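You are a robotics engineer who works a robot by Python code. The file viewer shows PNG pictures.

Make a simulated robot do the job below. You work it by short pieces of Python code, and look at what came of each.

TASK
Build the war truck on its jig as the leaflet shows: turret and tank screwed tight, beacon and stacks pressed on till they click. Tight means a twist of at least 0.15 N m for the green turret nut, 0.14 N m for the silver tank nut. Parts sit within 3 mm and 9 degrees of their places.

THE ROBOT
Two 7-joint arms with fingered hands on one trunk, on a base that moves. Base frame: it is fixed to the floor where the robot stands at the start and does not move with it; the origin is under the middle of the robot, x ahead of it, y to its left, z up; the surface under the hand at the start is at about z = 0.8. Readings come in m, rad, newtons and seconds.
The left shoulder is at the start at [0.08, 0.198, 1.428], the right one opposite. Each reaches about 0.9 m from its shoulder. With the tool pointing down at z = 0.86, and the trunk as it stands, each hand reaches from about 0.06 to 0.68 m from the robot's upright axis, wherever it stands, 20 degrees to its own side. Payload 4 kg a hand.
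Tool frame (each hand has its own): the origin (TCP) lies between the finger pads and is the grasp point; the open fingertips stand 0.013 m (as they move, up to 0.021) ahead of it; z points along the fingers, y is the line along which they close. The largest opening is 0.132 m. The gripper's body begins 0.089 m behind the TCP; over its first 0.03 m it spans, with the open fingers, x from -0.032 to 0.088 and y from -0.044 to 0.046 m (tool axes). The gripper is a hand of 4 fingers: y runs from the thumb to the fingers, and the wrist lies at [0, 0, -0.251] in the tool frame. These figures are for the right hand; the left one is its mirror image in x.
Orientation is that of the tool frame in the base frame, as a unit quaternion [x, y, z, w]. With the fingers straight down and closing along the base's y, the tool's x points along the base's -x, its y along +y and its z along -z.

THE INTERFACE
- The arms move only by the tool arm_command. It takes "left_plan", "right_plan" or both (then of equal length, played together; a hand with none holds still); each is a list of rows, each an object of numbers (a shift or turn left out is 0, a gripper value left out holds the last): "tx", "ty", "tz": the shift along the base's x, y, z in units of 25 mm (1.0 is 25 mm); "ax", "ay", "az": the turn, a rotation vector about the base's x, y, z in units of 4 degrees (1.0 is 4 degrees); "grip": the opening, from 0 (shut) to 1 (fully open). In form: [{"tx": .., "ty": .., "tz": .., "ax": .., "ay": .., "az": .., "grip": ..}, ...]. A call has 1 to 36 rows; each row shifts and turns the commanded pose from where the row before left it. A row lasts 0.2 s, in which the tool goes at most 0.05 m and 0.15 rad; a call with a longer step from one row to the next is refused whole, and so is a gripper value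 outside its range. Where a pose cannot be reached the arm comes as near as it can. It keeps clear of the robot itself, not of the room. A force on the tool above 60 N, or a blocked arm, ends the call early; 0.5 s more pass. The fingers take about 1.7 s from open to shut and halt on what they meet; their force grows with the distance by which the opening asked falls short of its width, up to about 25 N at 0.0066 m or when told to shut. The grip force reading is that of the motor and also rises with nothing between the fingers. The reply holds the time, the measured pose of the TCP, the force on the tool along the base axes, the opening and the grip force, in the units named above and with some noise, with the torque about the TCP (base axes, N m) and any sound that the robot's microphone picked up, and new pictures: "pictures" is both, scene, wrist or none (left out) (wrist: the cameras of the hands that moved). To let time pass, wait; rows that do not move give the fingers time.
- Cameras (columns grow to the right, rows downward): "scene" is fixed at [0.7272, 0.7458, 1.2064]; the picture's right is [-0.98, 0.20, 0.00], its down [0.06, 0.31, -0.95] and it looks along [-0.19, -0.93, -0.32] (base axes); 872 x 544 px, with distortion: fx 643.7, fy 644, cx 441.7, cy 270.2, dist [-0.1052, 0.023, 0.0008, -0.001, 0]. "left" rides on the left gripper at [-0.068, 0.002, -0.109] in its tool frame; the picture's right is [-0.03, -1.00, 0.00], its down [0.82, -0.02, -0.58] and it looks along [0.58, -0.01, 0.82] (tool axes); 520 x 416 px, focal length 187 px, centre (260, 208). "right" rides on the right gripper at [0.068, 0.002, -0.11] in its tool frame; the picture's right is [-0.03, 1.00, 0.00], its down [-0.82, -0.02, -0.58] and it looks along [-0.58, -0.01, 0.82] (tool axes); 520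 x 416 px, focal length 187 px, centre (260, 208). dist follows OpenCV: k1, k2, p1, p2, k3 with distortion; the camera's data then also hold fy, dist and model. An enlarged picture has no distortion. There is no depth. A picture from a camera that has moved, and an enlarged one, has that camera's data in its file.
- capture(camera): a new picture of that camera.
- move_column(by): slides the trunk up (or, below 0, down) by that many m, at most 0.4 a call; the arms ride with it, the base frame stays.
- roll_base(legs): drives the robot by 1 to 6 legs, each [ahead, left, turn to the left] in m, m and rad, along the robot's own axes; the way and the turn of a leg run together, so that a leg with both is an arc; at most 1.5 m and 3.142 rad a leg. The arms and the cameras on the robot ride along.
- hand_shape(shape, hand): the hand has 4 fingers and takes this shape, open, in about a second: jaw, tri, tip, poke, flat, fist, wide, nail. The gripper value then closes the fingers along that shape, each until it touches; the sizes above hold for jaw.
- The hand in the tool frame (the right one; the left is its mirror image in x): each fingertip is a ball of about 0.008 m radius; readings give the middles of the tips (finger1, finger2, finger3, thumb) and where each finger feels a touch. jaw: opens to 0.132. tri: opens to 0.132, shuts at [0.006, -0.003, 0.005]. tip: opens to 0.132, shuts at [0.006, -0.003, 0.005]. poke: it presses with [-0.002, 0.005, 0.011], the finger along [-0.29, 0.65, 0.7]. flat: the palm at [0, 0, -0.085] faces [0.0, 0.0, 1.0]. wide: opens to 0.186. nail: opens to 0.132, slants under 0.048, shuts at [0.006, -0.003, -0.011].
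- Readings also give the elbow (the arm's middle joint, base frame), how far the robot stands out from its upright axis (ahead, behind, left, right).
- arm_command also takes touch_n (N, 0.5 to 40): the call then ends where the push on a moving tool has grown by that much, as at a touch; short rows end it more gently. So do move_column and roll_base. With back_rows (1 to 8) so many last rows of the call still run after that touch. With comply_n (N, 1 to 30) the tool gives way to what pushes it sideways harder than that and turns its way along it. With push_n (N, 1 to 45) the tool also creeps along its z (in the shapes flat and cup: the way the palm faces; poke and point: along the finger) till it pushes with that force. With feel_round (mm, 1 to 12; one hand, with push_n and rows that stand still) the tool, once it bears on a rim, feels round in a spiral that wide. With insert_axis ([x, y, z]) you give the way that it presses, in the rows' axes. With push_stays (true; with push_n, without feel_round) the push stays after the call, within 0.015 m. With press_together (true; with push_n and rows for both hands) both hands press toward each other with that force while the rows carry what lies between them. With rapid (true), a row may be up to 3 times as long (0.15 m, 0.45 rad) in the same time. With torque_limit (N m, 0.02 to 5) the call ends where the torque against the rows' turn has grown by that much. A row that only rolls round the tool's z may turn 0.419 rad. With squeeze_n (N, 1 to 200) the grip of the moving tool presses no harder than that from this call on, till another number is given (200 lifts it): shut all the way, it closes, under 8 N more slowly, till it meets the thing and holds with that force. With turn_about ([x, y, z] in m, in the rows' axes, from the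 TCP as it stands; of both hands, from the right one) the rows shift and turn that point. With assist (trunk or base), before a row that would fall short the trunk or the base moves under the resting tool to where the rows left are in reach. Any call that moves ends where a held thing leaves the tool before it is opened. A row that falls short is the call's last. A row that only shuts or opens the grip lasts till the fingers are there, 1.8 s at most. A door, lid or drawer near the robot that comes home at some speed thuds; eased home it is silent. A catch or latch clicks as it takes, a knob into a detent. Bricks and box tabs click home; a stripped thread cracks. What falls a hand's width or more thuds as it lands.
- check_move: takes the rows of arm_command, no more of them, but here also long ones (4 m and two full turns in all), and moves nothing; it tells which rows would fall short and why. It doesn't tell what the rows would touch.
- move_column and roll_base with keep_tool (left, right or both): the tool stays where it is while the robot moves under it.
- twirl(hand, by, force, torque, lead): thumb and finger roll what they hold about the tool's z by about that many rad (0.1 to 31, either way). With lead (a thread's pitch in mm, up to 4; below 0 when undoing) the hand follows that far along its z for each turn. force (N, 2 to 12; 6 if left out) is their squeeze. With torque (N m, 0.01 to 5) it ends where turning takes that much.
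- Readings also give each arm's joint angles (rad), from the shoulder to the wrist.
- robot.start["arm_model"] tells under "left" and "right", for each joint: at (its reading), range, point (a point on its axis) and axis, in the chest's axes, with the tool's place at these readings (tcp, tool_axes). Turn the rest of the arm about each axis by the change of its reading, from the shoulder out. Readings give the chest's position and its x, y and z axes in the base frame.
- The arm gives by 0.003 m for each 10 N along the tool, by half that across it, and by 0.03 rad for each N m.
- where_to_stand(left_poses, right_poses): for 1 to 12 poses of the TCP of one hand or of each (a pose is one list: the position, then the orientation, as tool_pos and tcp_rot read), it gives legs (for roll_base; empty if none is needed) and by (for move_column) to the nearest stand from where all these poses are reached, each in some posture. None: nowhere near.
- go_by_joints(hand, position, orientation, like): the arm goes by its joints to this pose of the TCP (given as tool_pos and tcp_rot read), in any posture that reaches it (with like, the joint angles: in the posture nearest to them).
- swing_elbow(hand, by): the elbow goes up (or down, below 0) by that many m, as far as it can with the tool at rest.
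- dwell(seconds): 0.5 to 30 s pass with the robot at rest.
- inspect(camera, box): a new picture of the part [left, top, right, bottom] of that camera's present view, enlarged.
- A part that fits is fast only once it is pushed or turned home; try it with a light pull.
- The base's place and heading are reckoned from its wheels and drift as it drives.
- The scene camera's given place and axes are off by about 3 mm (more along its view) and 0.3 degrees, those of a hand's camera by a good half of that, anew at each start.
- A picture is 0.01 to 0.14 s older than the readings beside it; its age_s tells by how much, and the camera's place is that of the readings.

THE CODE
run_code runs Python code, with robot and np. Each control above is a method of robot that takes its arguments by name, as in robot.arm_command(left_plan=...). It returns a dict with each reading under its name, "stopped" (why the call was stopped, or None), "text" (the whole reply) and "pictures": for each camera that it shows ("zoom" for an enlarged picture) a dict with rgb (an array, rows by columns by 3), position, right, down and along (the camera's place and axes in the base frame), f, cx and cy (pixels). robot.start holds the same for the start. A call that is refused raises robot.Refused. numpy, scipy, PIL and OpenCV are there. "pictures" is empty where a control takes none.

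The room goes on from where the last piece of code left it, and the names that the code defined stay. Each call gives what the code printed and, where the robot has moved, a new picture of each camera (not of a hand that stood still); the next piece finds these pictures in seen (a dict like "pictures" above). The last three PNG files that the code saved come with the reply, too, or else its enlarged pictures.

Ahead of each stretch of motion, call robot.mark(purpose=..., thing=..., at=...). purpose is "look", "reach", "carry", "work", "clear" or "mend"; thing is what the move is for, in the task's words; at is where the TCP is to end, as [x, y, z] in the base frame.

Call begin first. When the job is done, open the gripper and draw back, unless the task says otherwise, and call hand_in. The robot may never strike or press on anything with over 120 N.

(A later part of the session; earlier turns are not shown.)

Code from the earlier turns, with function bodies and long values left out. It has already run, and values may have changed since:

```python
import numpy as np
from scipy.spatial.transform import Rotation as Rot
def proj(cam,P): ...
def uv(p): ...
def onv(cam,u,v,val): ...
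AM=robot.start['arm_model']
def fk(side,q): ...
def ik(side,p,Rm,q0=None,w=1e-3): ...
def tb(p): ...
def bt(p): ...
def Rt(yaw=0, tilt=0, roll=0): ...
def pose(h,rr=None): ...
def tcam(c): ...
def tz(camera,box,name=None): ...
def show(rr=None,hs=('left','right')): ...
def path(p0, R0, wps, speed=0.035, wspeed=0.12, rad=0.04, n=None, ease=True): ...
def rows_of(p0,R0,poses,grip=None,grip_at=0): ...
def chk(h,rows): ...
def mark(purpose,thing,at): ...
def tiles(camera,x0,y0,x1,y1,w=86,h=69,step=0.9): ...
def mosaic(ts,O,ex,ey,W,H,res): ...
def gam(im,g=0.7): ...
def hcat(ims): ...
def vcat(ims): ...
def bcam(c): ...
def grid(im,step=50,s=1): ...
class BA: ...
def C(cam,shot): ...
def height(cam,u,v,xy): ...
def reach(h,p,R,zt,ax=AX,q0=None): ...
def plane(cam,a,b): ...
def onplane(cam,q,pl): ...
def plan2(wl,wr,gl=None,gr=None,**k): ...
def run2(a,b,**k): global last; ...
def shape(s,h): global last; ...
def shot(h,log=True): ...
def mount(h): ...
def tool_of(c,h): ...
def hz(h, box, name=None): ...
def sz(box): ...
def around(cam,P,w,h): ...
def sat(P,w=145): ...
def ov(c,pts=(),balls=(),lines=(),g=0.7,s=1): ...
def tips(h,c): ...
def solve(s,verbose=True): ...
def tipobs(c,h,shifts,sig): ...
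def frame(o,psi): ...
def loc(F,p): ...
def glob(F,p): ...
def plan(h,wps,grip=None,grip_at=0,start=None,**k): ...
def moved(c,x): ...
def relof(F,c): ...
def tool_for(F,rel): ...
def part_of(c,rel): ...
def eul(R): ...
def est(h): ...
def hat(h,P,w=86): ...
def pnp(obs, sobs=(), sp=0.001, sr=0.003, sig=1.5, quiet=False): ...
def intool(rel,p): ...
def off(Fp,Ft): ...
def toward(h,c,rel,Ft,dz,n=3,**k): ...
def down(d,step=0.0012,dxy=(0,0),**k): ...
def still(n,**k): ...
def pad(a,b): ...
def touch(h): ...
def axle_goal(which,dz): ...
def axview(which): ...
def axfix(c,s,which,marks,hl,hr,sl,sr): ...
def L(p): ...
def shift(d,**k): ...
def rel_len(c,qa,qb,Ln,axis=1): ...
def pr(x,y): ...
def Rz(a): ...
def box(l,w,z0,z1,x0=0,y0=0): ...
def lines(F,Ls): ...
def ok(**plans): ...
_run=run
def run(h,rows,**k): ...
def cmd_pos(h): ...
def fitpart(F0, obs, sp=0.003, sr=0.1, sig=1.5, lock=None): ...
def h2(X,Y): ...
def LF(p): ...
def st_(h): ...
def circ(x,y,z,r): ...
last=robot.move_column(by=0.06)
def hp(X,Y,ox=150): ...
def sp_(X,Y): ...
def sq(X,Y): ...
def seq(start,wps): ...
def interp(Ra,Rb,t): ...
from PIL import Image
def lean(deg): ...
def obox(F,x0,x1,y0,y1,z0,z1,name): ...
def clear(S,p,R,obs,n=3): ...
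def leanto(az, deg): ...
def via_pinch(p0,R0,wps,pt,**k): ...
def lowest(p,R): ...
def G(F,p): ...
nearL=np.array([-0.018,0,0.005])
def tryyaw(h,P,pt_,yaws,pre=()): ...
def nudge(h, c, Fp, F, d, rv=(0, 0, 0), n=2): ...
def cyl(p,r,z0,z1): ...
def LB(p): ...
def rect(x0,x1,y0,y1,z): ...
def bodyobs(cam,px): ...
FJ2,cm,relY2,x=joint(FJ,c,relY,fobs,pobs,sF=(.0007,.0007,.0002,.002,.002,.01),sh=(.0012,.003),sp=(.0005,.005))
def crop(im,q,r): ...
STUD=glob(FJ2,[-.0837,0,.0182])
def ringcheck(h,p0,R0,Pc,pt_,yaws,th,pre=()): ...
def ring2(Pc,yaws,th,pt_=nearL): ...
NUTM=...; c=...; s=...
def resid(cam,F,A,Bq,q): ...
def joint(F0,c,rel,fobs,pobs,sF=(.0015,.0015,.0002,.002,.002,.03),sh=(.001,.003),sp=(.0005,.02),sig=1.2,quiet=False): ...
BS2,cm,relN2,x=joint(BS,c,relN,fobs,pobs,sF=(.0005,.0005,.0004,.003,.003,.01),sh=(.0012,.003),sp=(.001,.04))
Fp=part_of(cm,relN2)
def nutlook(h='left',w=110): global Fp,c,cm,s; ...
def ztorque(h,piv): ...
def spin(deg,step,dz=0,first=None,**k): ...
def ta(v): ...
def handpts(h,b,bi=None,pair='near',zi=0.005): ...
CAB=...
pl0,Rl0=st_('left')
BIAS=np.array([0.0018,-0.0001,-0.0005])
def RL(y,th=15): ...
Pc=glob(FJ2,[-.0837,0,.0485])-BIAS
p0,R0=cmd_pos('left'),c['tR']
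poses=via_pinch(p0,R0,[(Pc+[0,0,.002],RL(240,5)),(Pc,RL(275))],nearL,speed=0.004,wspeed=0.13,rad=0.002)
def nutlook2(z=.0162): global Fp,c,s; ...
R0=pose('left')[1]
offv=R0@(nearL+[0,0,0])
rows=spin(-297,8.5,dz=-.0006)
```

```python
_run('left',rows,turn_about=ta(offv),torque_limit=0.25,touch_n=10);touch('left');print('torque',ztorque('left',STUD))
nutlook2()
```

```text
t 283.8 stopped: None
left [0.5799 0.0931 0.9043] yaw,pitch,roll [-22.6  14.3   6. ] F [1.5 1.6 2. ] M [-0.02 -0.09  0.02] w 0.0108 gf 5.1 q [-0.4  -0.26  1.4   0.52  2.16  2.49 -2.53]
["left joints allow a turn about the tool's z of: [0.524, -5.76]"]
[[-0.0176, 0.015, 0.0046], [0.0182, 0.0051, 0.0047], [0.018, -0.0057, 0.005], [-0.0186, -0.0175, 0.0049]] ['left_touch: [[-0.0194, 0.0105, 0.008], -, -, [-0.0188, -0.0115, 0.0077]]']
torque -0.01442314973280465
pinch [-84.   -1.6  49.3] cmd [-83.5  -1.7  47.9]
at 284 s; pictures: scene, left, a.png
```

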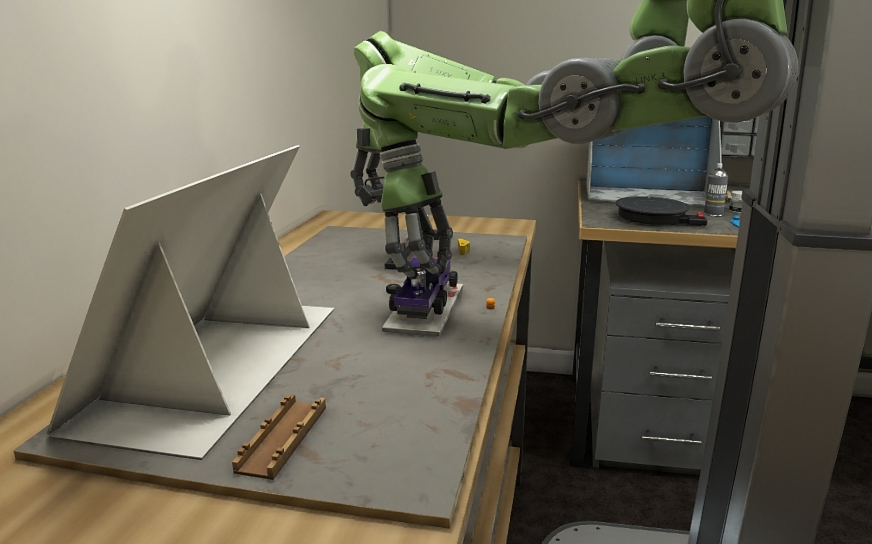

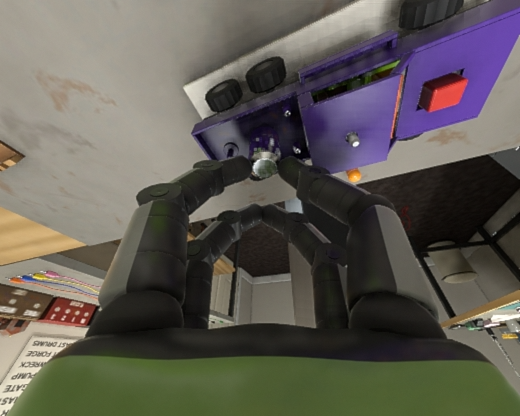

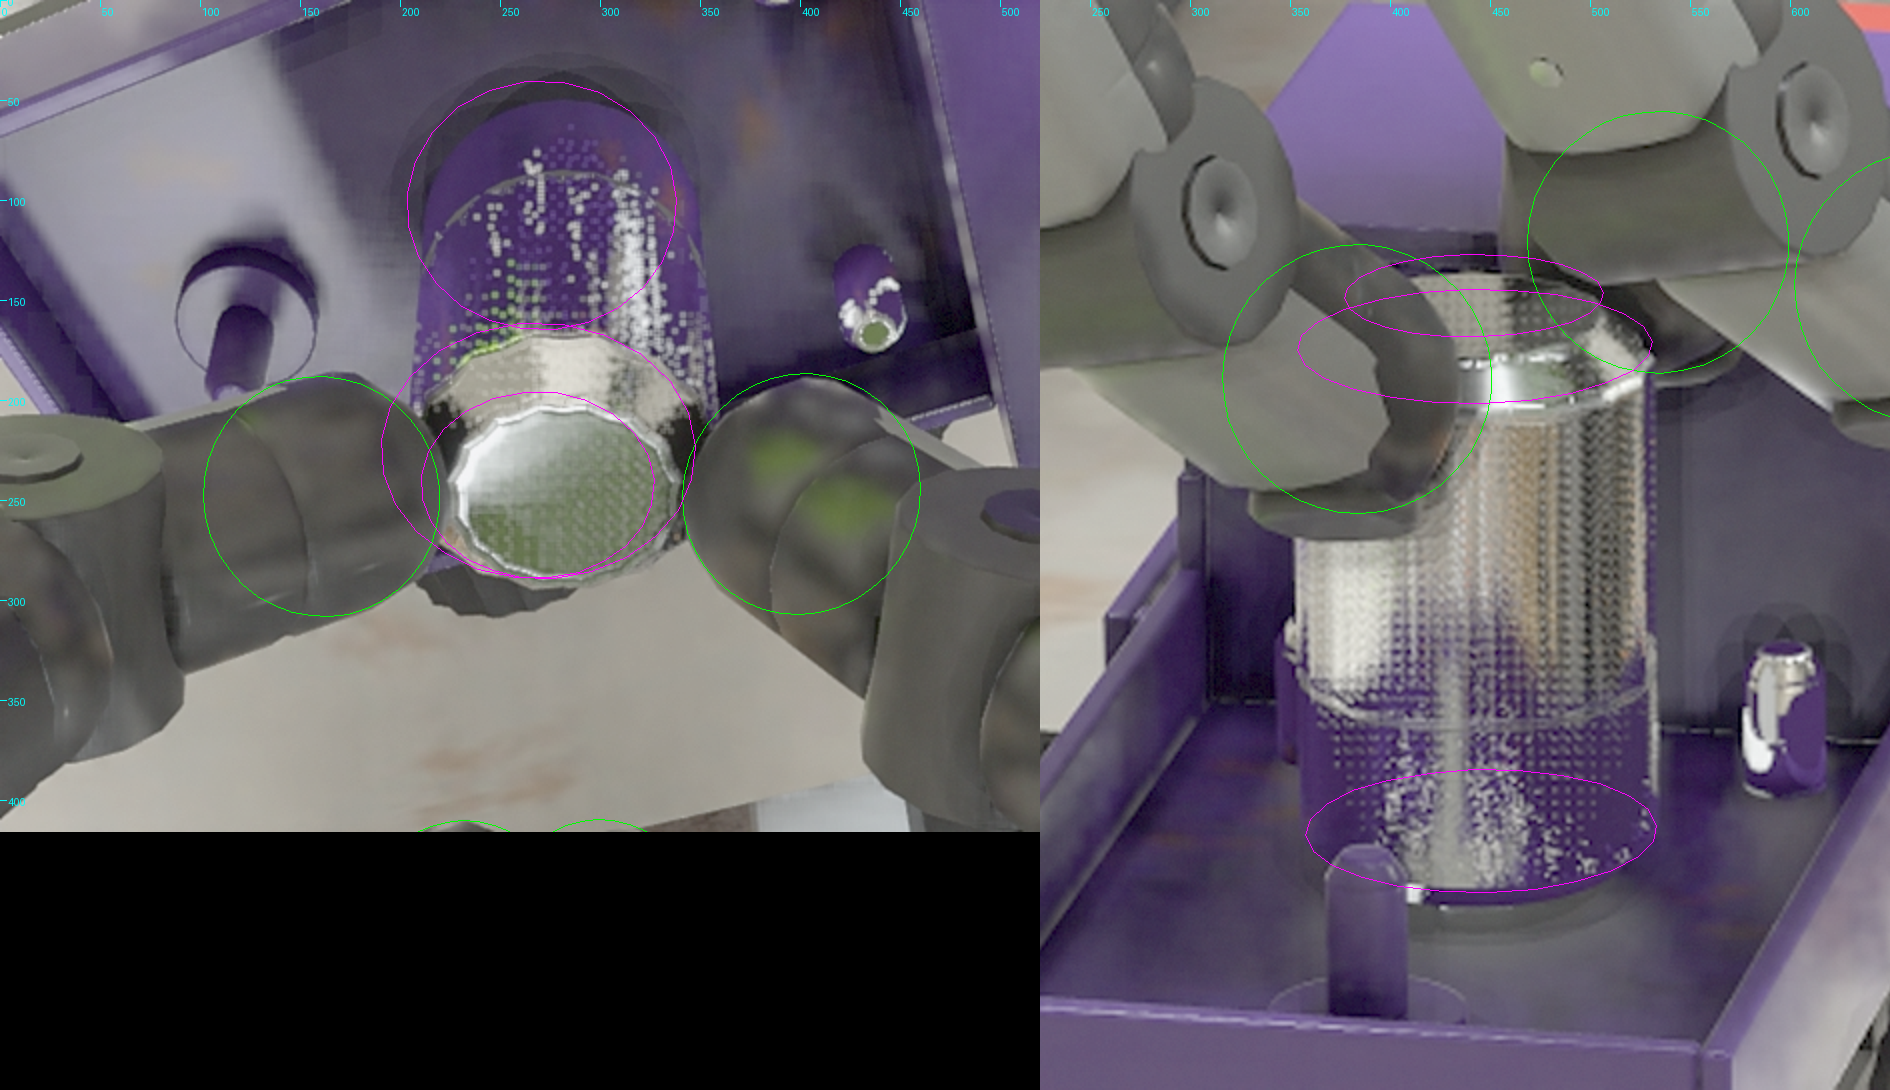

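```python
def rollback(h,p0,R0,p1,R1,total,lift,g0,g1,nl=3):
    # open, rise, roll about the tool's own axis by 'total' deg of yaw, sink to (p1,R1)
    zm=R0[:,2]+R1[:,2];zm/=np.linalg.norm(zm)
    def tiltto(R,z):
        a=np.cross(R[:,2],z);s_=np.linalg.norm(a)
        return R if s_<1e-9 else Rot.from_rotvec(a/s_*np.arcsin(s_)).as_matrix()@R
    Ra,Rb=tiltto(R0,zm),tiltto(R1,zm)
    ang=np.degrees(Rot.from_matrix(Ra.T@Rb).as_rotvec()[2]);ang+=360*np.round((-total-ang)/360)
    up=np.array([0,0,lift])
    ps=path(p0,R0,[(p0+up*.55,R0),(p0+up,Ra)],n=nl,ease=False,speed=.008,wspeed=.12,rad=0)
    n=int(np.ceil(abs(ang)/23))+1;w=np.ones(n);w[0]=w[-1]=.5;w=np.cumsum(w)/w.sum()
    ps+=[(p0+up+(p1-p0)*t,Ra@Rot.from_rotvec([0,0,np.radians(ang*t)]).as_matrix()) for t in w]
    ps+=path(p1+up,Rb,[(p1+up*.55,R1),(p1,R1)],n=nl+1,ease=False,speed=.008,wspeed=.12,rad=0)
    rows=rows_of(p0,R0,ps);rows[0]['grip']=g1
    return [dict(grip=g0)]+rows,ps
p0,R0=st_('left')
Pc=glob(FJ2,[-.0840,-.0016,.0473]);R1=RL(268);p1=Pc-R1@nearL
rows,ps=rollback('left',p0,R0,p1,R1,290,.019,.175,.225)
NUTo=obox(FJ2,-.0837-.008,-.0837+.008,-.008,.008,0,.0496,'nut')
print(len(rows),[clear(handpts('left',.023),p+BIAS,R,CAB+[NUTo],1)[0][:2] for p,R in ps])
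print(robot.check_move(left_plan=rows)['text'][:200])
Image.new('RGB',(8,8)).save('a.png')
```

```text
22 [(np.float64(2.2), 'roof'), (np.float64(7.4), 'roof'), (np.float64(12.1), 'roof'), (np.float64(10.5), 'nut'), (np.float64(6.1), 'nut'), (np.float64(7.8), 'nut'), (np.float64(8.4), 'nut'), (np.float64(6.0), 'nut'), (np.float64(9.9), 'nut'), (np.float64(13.0), 'nut'), (np.float64(8.5), 'nut'), (np.float64(6.3), 'nut'), (np.float64(7.6), 'nut'), (np.float64(7.1), 'nut'), (np.float64(5.5), 'nut'), (np.float64(9.4), 'nut'), (np.float64(12.6), 'nut'), (np.float64(10.5), 'nut'), (np.float64(8.5), 'nut'), (np.float64(6.9), 'nut'), (np.float64(6.8), 'nut')]
every row is in reach
left fingertips at the last pose, as now bent (base frame): [[0.595, -0.155, 0.893], [0.601, -0.119, 0.902], [0.591, -0.115, 0.902], [0.566, -0.142, 0.893]]
at 284 s; pictures: scene, a.png
```

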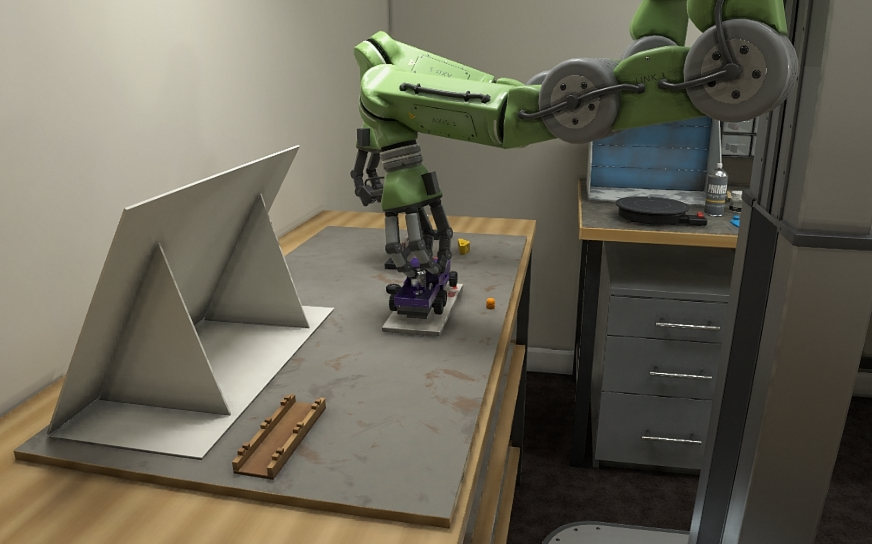

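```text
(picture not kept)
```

```python
rows[0]['grip']=0.2
mark('work','tank nut',p1)
_run('left',rows+still(1));touch('left')
nutlook2(.0152)
```

```text
t 289.5 stopped: None
left [0.5953 0.1034 0.9001] yaw,pitch,roll [-92.2  -0.5  15. ] F [-0.3  0.8  0.7] M [ 0.04 -0.02 -0.02] w 0.0295 gf 0.1 q [-0.52 -0.15  0.78  1.28  1.72  2.72  2.35]
["left joints allow a turn about the tool's z of: [5.76, -0.698]"]
[[-0.0178, 0.0219, 0.0047], [0.0175, 0.0218, 0.005], [0.0182, -0.0229, 0.0048], [-0.0181, -0.0233, 0.0048]] []
pinch [-84.1  -1.1  44.5] cmd [-84.   -1.7  46.9]
at 290 s; pictures: scene, left, a.png
```

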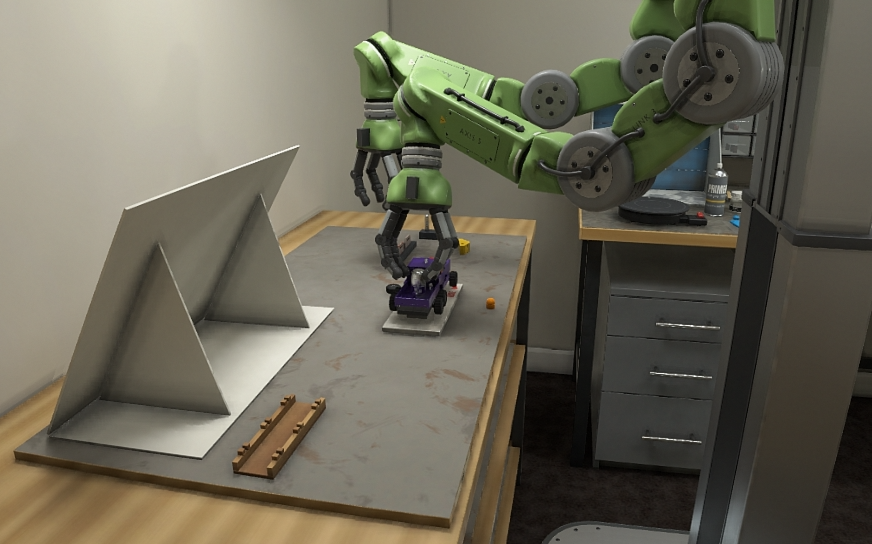

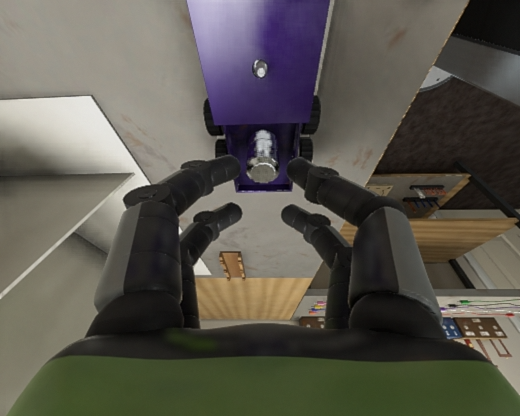

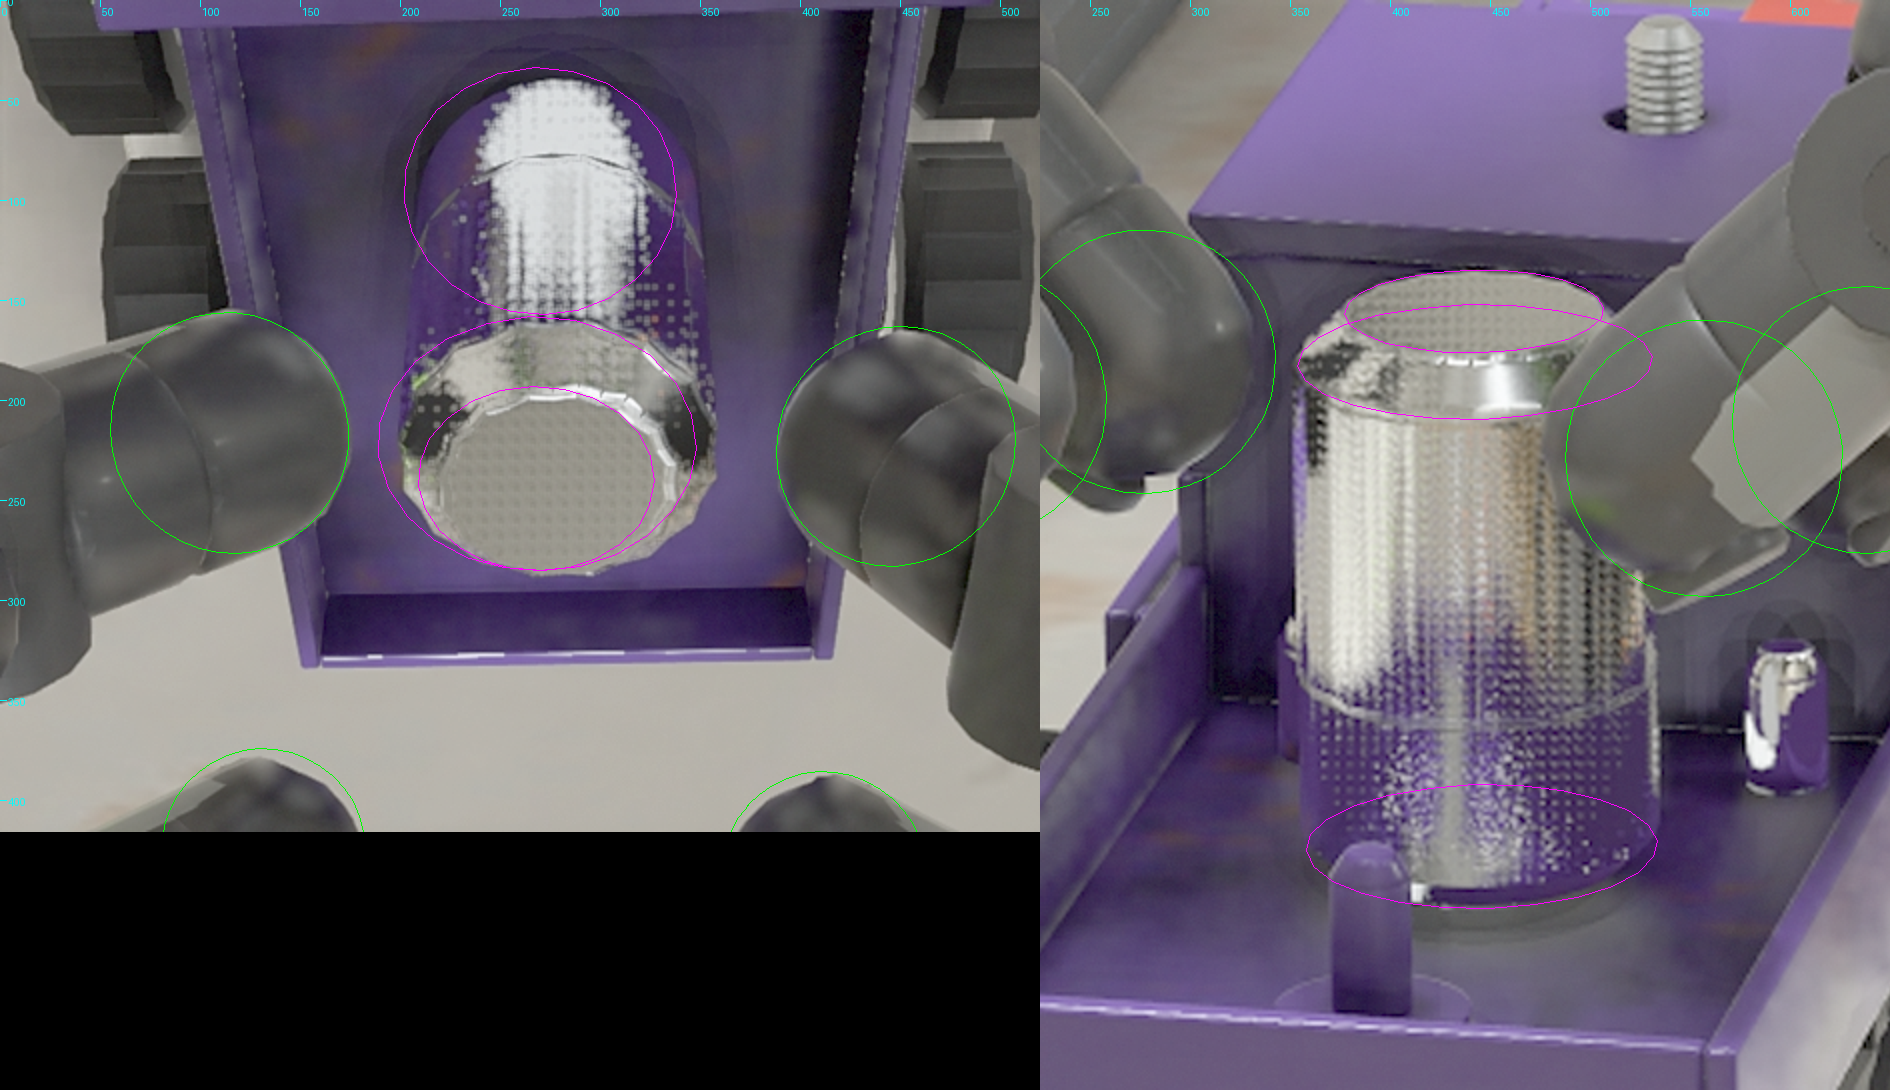

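```python
def stroke(deg=-297,dz=-.0008,pre=None):
    _run('left',([shift(pre)] if pre is not None else [])+[dict(grip=0.0)],squeeze_n=8)
    print('pinch z',round(loc(FJ2,pose('left')[0]+pose('left')[1]@nearL)[2]*1000,1))
    offv=pose('left')[1]@nearL;rows=spin(deg,8.5,dz=dz)
    t=robot.check_move(left_plan=rows,turn_about=ta(offv))['text'];assert t.startswith('every'),t
    _run('left',rows,turn_about=ta(offv),torque_limit=0.22,touch_n=10);touch('left');print('torque',round(ztorque('left',STUD),3))
stroke(-293,-.0011,[0,0,.0016])
nutlook2(.0144)
```

```text
t 290.8 stopped: None
left [0.5962 0.1027 0.903 ] yaw,pitch,roll [-92.3  -0.4  15. ] F [-0.4 -0.2 -0.3] M [ 0.02 -0.04  0.02] w 0.0134 gf 0.0 q [-0.52 -0.15  0.79  1.28  1.72  2.72  2.35]
["left joints allow a turn about the tool's z of: [5.76, -0.698]"]
pinch z 47.7
t 298.4 stopped: None
left [0.5793 0.0937 0.9066] yaw,pitch,roll [-26.1  13.2   6.2] F [-0.4  2.7  5.6] M [ 0.01 -0.09  0.04] w 0.0099 gf 5.4 q [-0.41 -0.28  1.42  0.51  2.19  2.44 -2.55]
["left joints allow a turn about the tool's z of: [0.524, -5.76]"]
[[-0.0179, 0.0141, 0.0034], [0.0185, 0.0047, 0.0047], [0.0175, -0.0069, 0.0055], [-0.0179, -0.0129, 0.0045]] ['left_touch: [[-0.02, 0.0095, 0.0082], -, -, [-0.0192, -0.0092, 0.0075]]']
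torque -0.002
pinch [-83.7  -1.9  50.7] cmd [-83.3  -2.4  48.7]
at 298 s; pictures: scene, left, a.png
```

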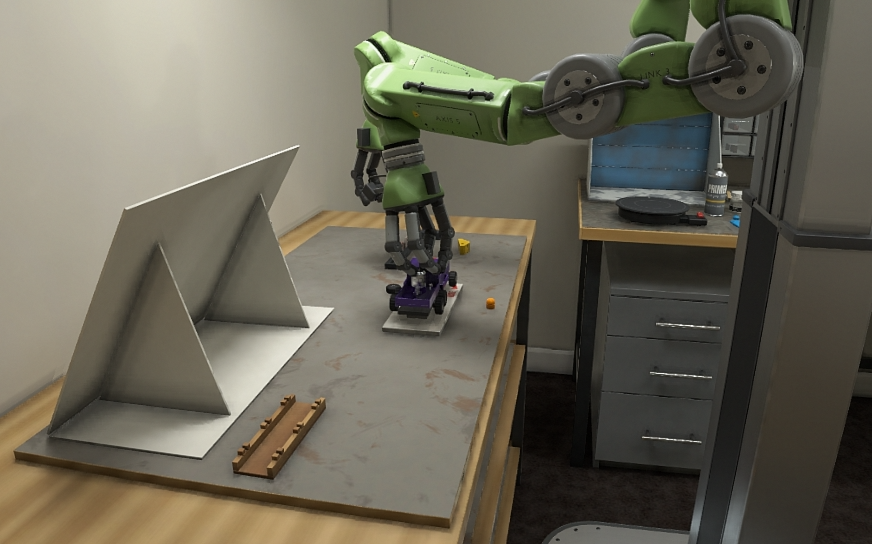

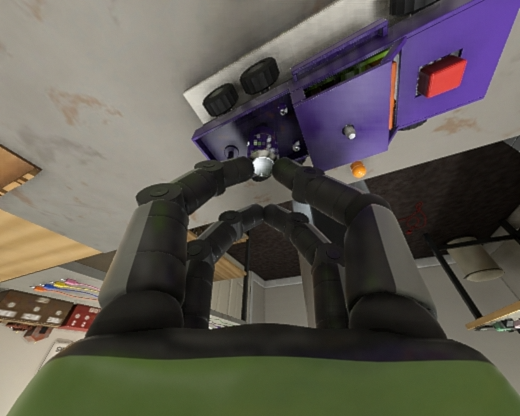

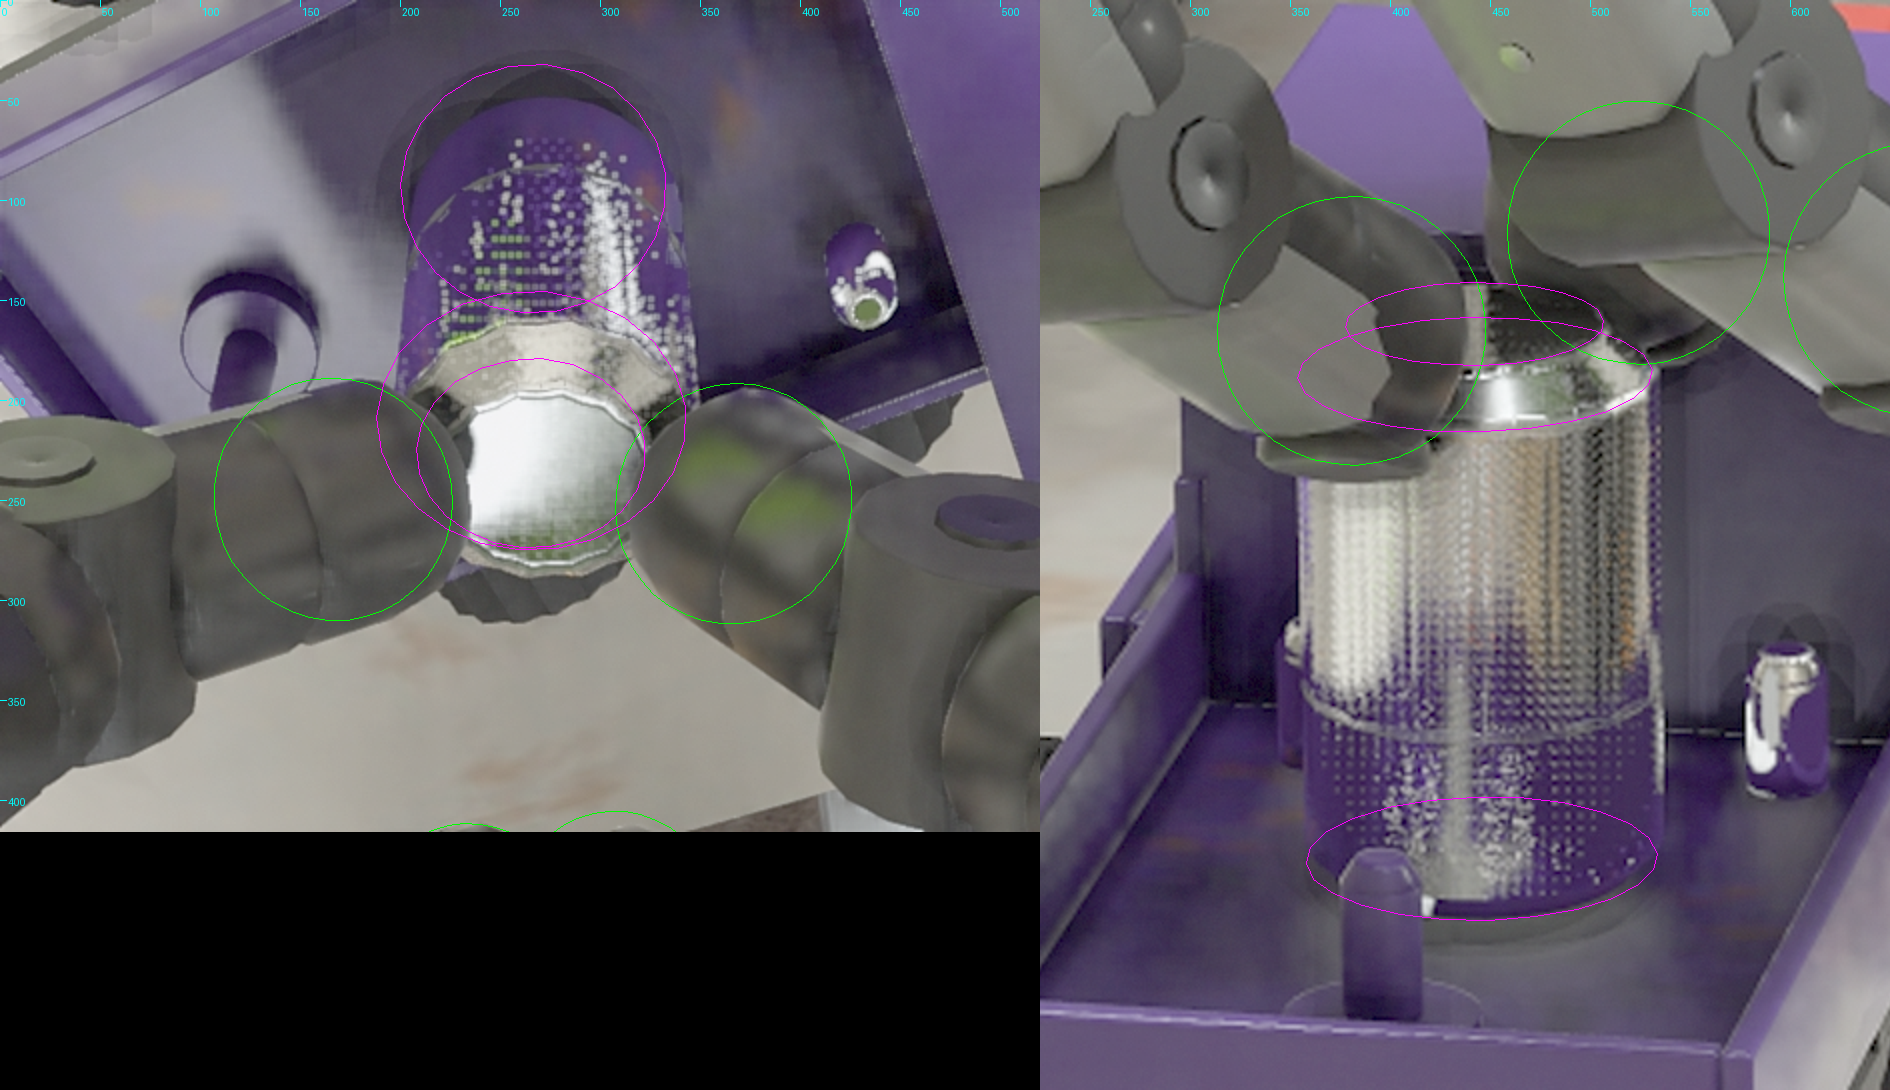

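```python
def cycle(zc,dz=-.0018,deg=-293):
    p0,R0=st_('left');R1=RL(268);p1=glob(FJ2,[-.0838,-.0017,zc])-R1@nearL
    rows,ps=rollback('left',p0,R0,p1,R1,294,.018,.2,.225)
    assert ok(left_plan=rows)
    mark('work','tank nut',p1)
    _run('left',rows);print('arrive',(loc(FJ2,pose('left')[0]+pose('left')[1]@nearL)*1000).round(1),last['left_fingertips'],[l for l in last['text'].split('\n') if l.startswith('left_touch')])
    if last['stopped']: return
    stroke(deg,dz)
cycle(.0482)
nutlook2(.0137)
```

```text
t 305.3 stopped: None
left [0.5939 0.1018 0.9045] yaw,pitch,roll [-92.   -0.7  15.3] F [0.2 0.4 0.1] M [ 0.   -0.01 -0.02] w 0.0296 gf 0.1 q [-0.52 -0.13  0.73  1.31  1.7   2.72  2.35]
["left joints allow a turn about the tool's z of: [5.76, -0.698]"]
arrive [-82.1  -2.8  49.1] [[-0.018, 0.0228, 0.0065], [0.0183, 0.0225, 0.0051], [0.0176, -0.0229, 0.0061], [-0.0179, -0.0231, 0.005]] []
t 306.4 stopped: None
left [0.5937 0.1022 0.9047] yaw,pitch,roll [-92.   -0.7  15.3] F [ 0.8 -0.6  0.2] M [-0.    0.01 -0.01] w 0.0114 gf 0.0 q [-0.52 -0.13  0.73  1.31  1.7   2.73  2.35]
["left joints allow a turn about the tool's z of: [5.934, -0.698]"]
pinch z 49.3
t 314.2 stopped: None
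left [0.5816 0.0937 0.9034] yaw,pitch,roll [-25.7  13.5   6.6] F [-1.   2.8  7.9] M [-0.04 -0.11  0.01] w 0.0087 gf 4.8 q [-0.41 -0.25  1.35  0.55  2.18  2.45 -2.55]
["left joints allow a turn about the tool's z of: [0.524, -5.76]"]
[[-0.0174, 0.0158, 0.0059], [0.0178, 0.0065, 0.0058], [0.018, -0.0049, 0.0053], [-0.0182, -0.0163, 0.0051]] ['left_touch: [[-0.0194, 0.0117, 0.0086], -, -, [-0.0176, -0.0112, 0.008]]']
torque -0.025
pinch [-83.8   0.4  48.3] cmd [-84.3  -1.2  45.6]
at 314 s; pictures: scene, a.png
```

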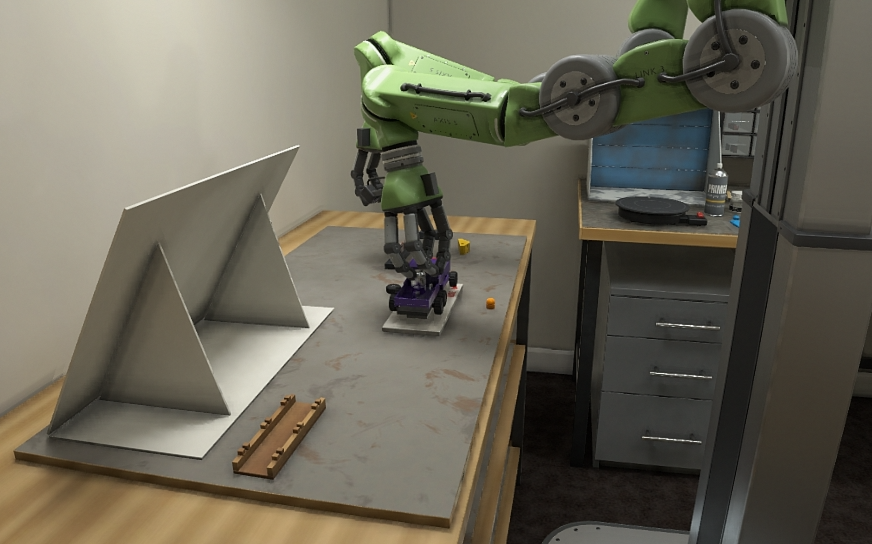

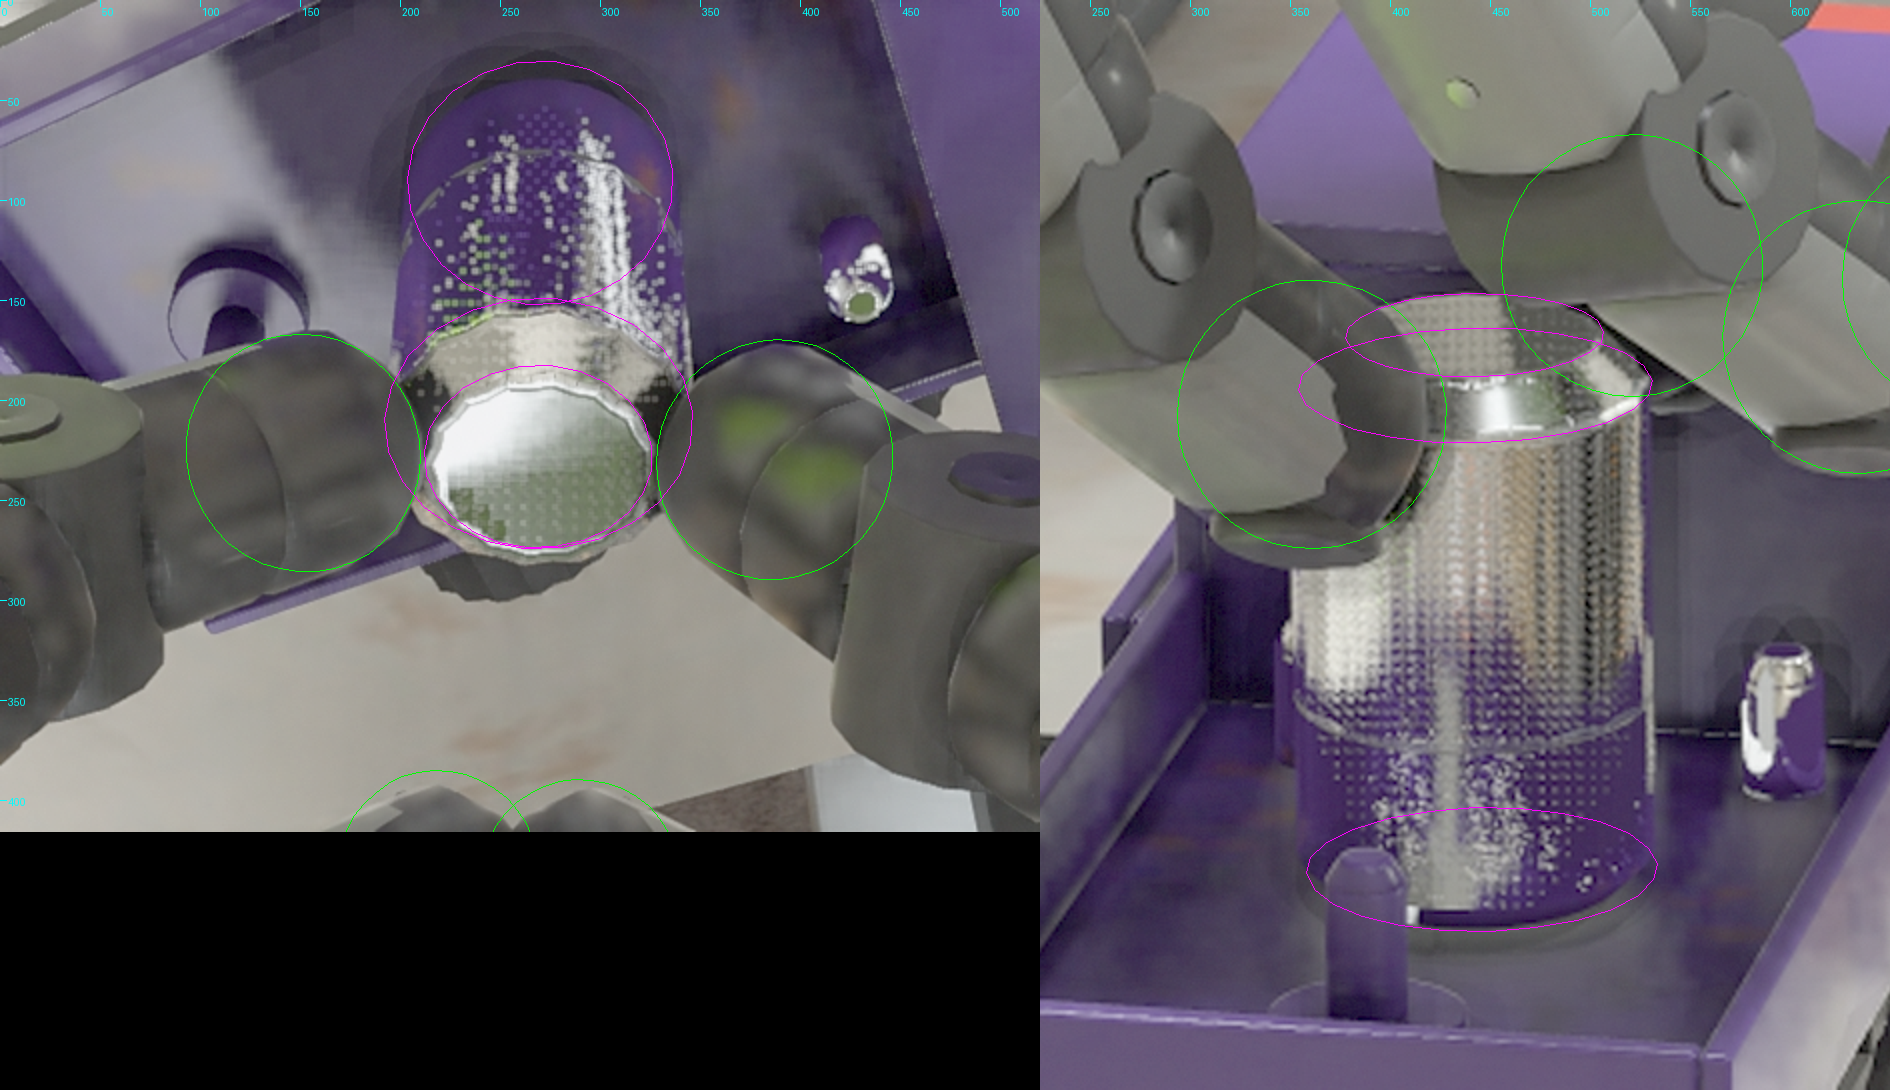

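```python
import inspect
from PIL import Image
Image.fromarray(np.zeros((8,8,3),np.uint8)).save('t.png')
```

```text
at 314 s; pictures: t.png
```

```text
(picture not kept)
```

```python
show(); touch('left')
nutlook2(.0139)
```

```text
t 314.2 stopped: None
left [0.5816 0.0937 0.9034] yaw,pitch,roll [-25.7  13.5   6.6] F [-1.   2.8  7.9] M [-0.04 -0.11  0.01] w 0.0087 gf 4.8 q [-0.41 -0.25  1.35  0.55  2.18  2.45 -2.55]
right [ 0.7192 -0.1505  0.9489] yaw,pitch,roll [59.9  0.2  0. ] F [-0.6  0.1 -0.3] M [0.01 0.03 0.01] w 0.0383 gf 0.1 q [-0.01  0.11  0.84  0.96  2.18  2.47 -0.42]
[[-0.0174, 0.0158, 0.0059], [0.0178, 0.0065, 0.0058], [0.018, -0.0049, 0.0053], [-0.0182, -0.0163, 0.0051]] ['left_touch: [[-0.0194, 0.0117, 0.0086], -, -, [-0.0176, -0.0112, 0.008]]']
pinch [-83.8   0.4  48.3] cmd [-84.3  -1.2  45.6]
at 314 s; pictures: scene, a.png
```

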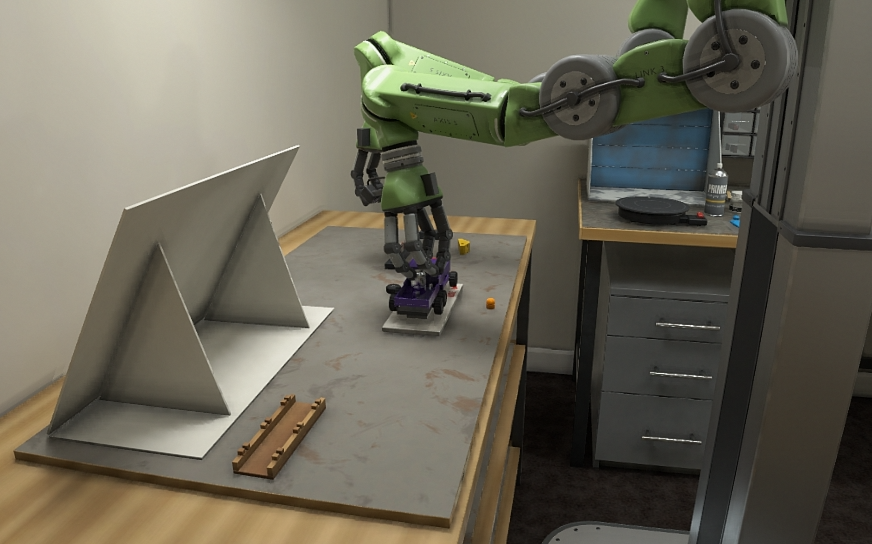

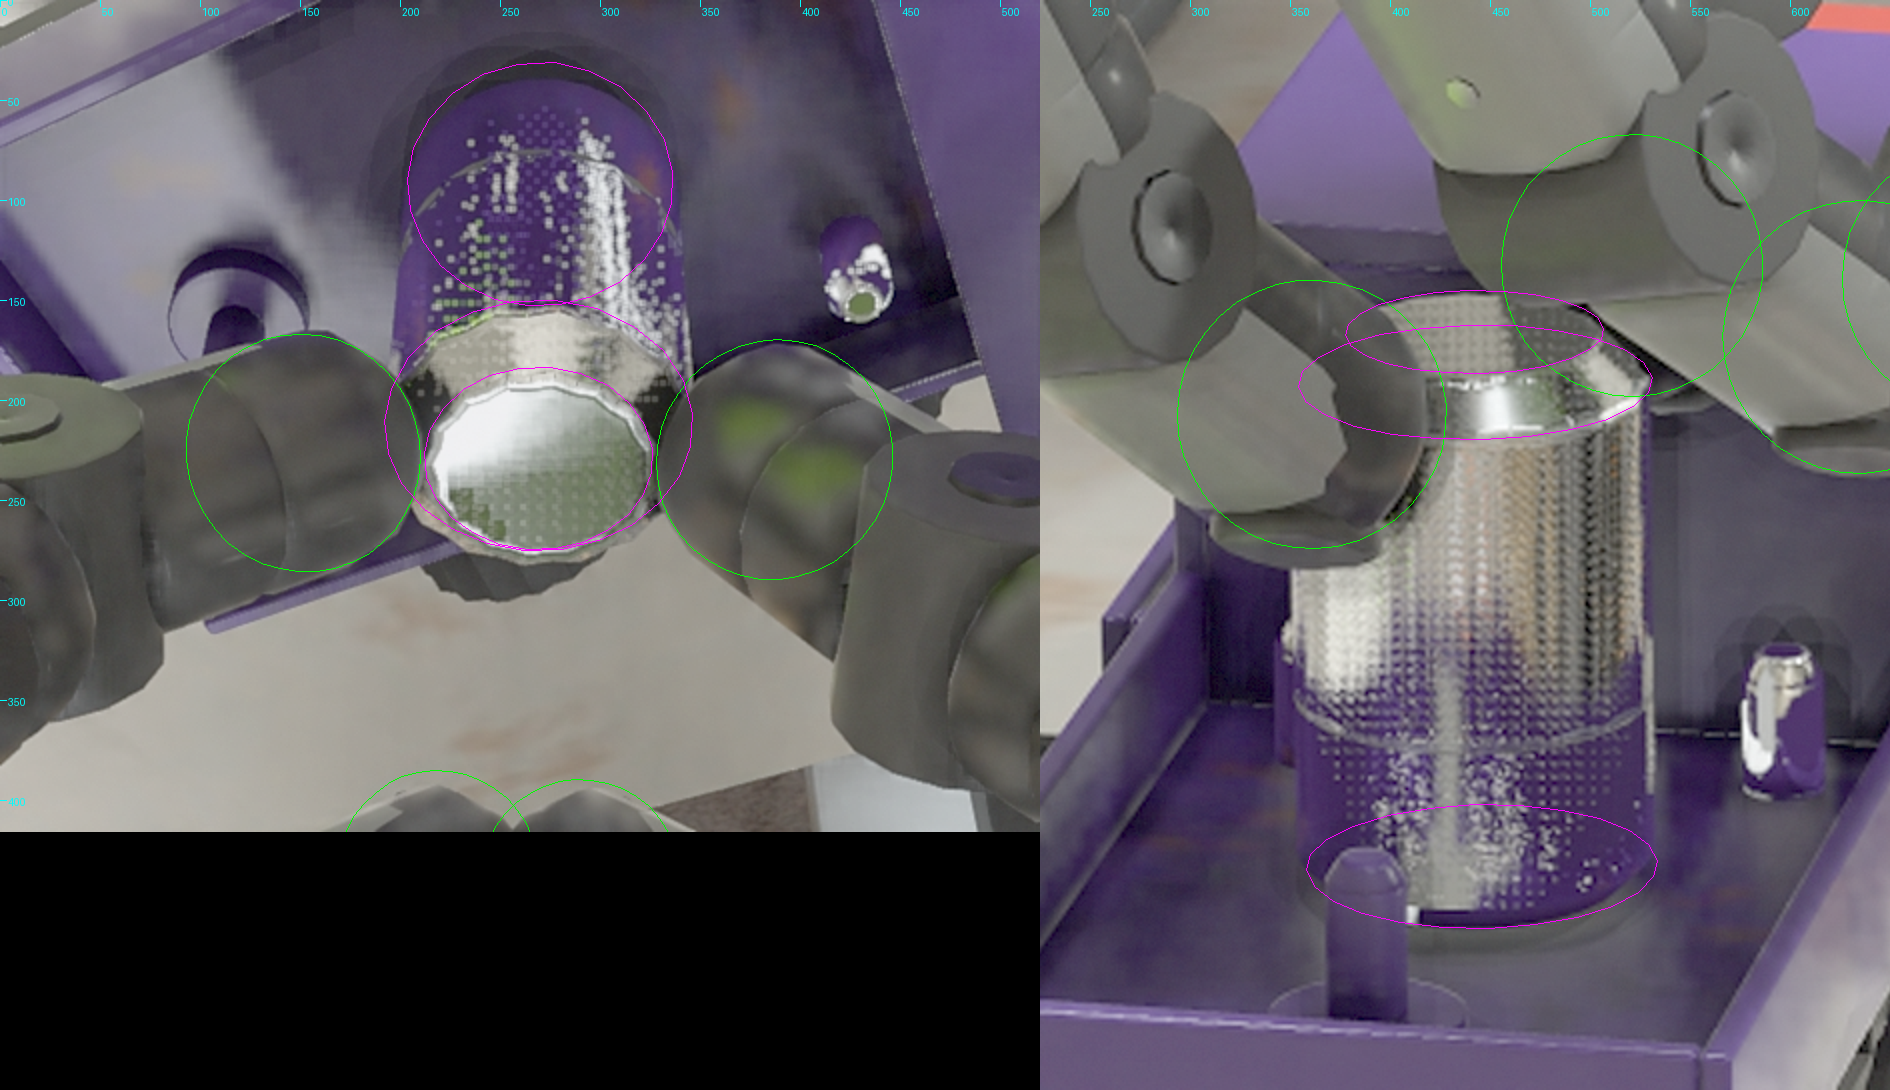

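```python
cycle(.0470,-.0014); nutlook2(.0132)
```

```text
t 320.8 stopped: None
left [0.5952 0.1017 0.9012] yaw,pitch,roll [-91.7  -0.6  15.2] F [ 0.4 -0.7  0.5] M [-0.01 -0.    0.04] w 0.0299 gf 0.1 q [-0.52 -0.1   0.66  1.35  1.72  2.71  2.37]
["left joints allow a turn about the tool's z of: [5.934, -0.698]"]
arrive [-81.9  -1.4  45.8] [[-0.0184, 0.0222, 0.0051], [0.0171, 0.0221, 0.0054], [0.0183, -0.0231, 0.0049], [-0.0182, -0.0235, 0.0051]] []
t 321.9 stopped: None
left [0.5951 0.1018 0.9014] yaw,pitch,roll [-91.7  -0.6  15.2] F [ 0.5 -1.1  0.6] M [-0.02  0.    0.  ] w 0.013 gf 0.0 q [-0.52 -0.1   0.66  1.35  1.72  2.71  2.37]
["left joints allow a turn about the tool's z of: [5.934, -0.698]"]
pinch z 46.0
t 329.6 stopped: None
left [0.5794 0.0939 0.9027] yaw,pitch,roll [-25.9  14.    6.6] F [ 0.9 -1.9  1.8] M [-0.07 -0.01  0.02] w 0.0106 gf 4.0 q [-0.41 -0.24  1.31  0.58  2.16  2.48 -2.58]
["left joints allow a turn about the tool's z of: [0.524, -5.76]"]
[[-0.0181, 0.0171, 0.0048], [0.0178, 0.0059, 0.0057], [0.0179, -0.0076, 0.0038], [-0.0191, -0.0154, 0.005]] ['left_touch: [[-0.0204, 0.0127, 0.008], -, -, [-0.019, -0.0103, 0.0074]]']
torque 0.046
pinch [-83.9  -2.3  47.3] cmd [-83.9  -1.8  46.6]
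at 330 s; pictures: scene, a.png
```

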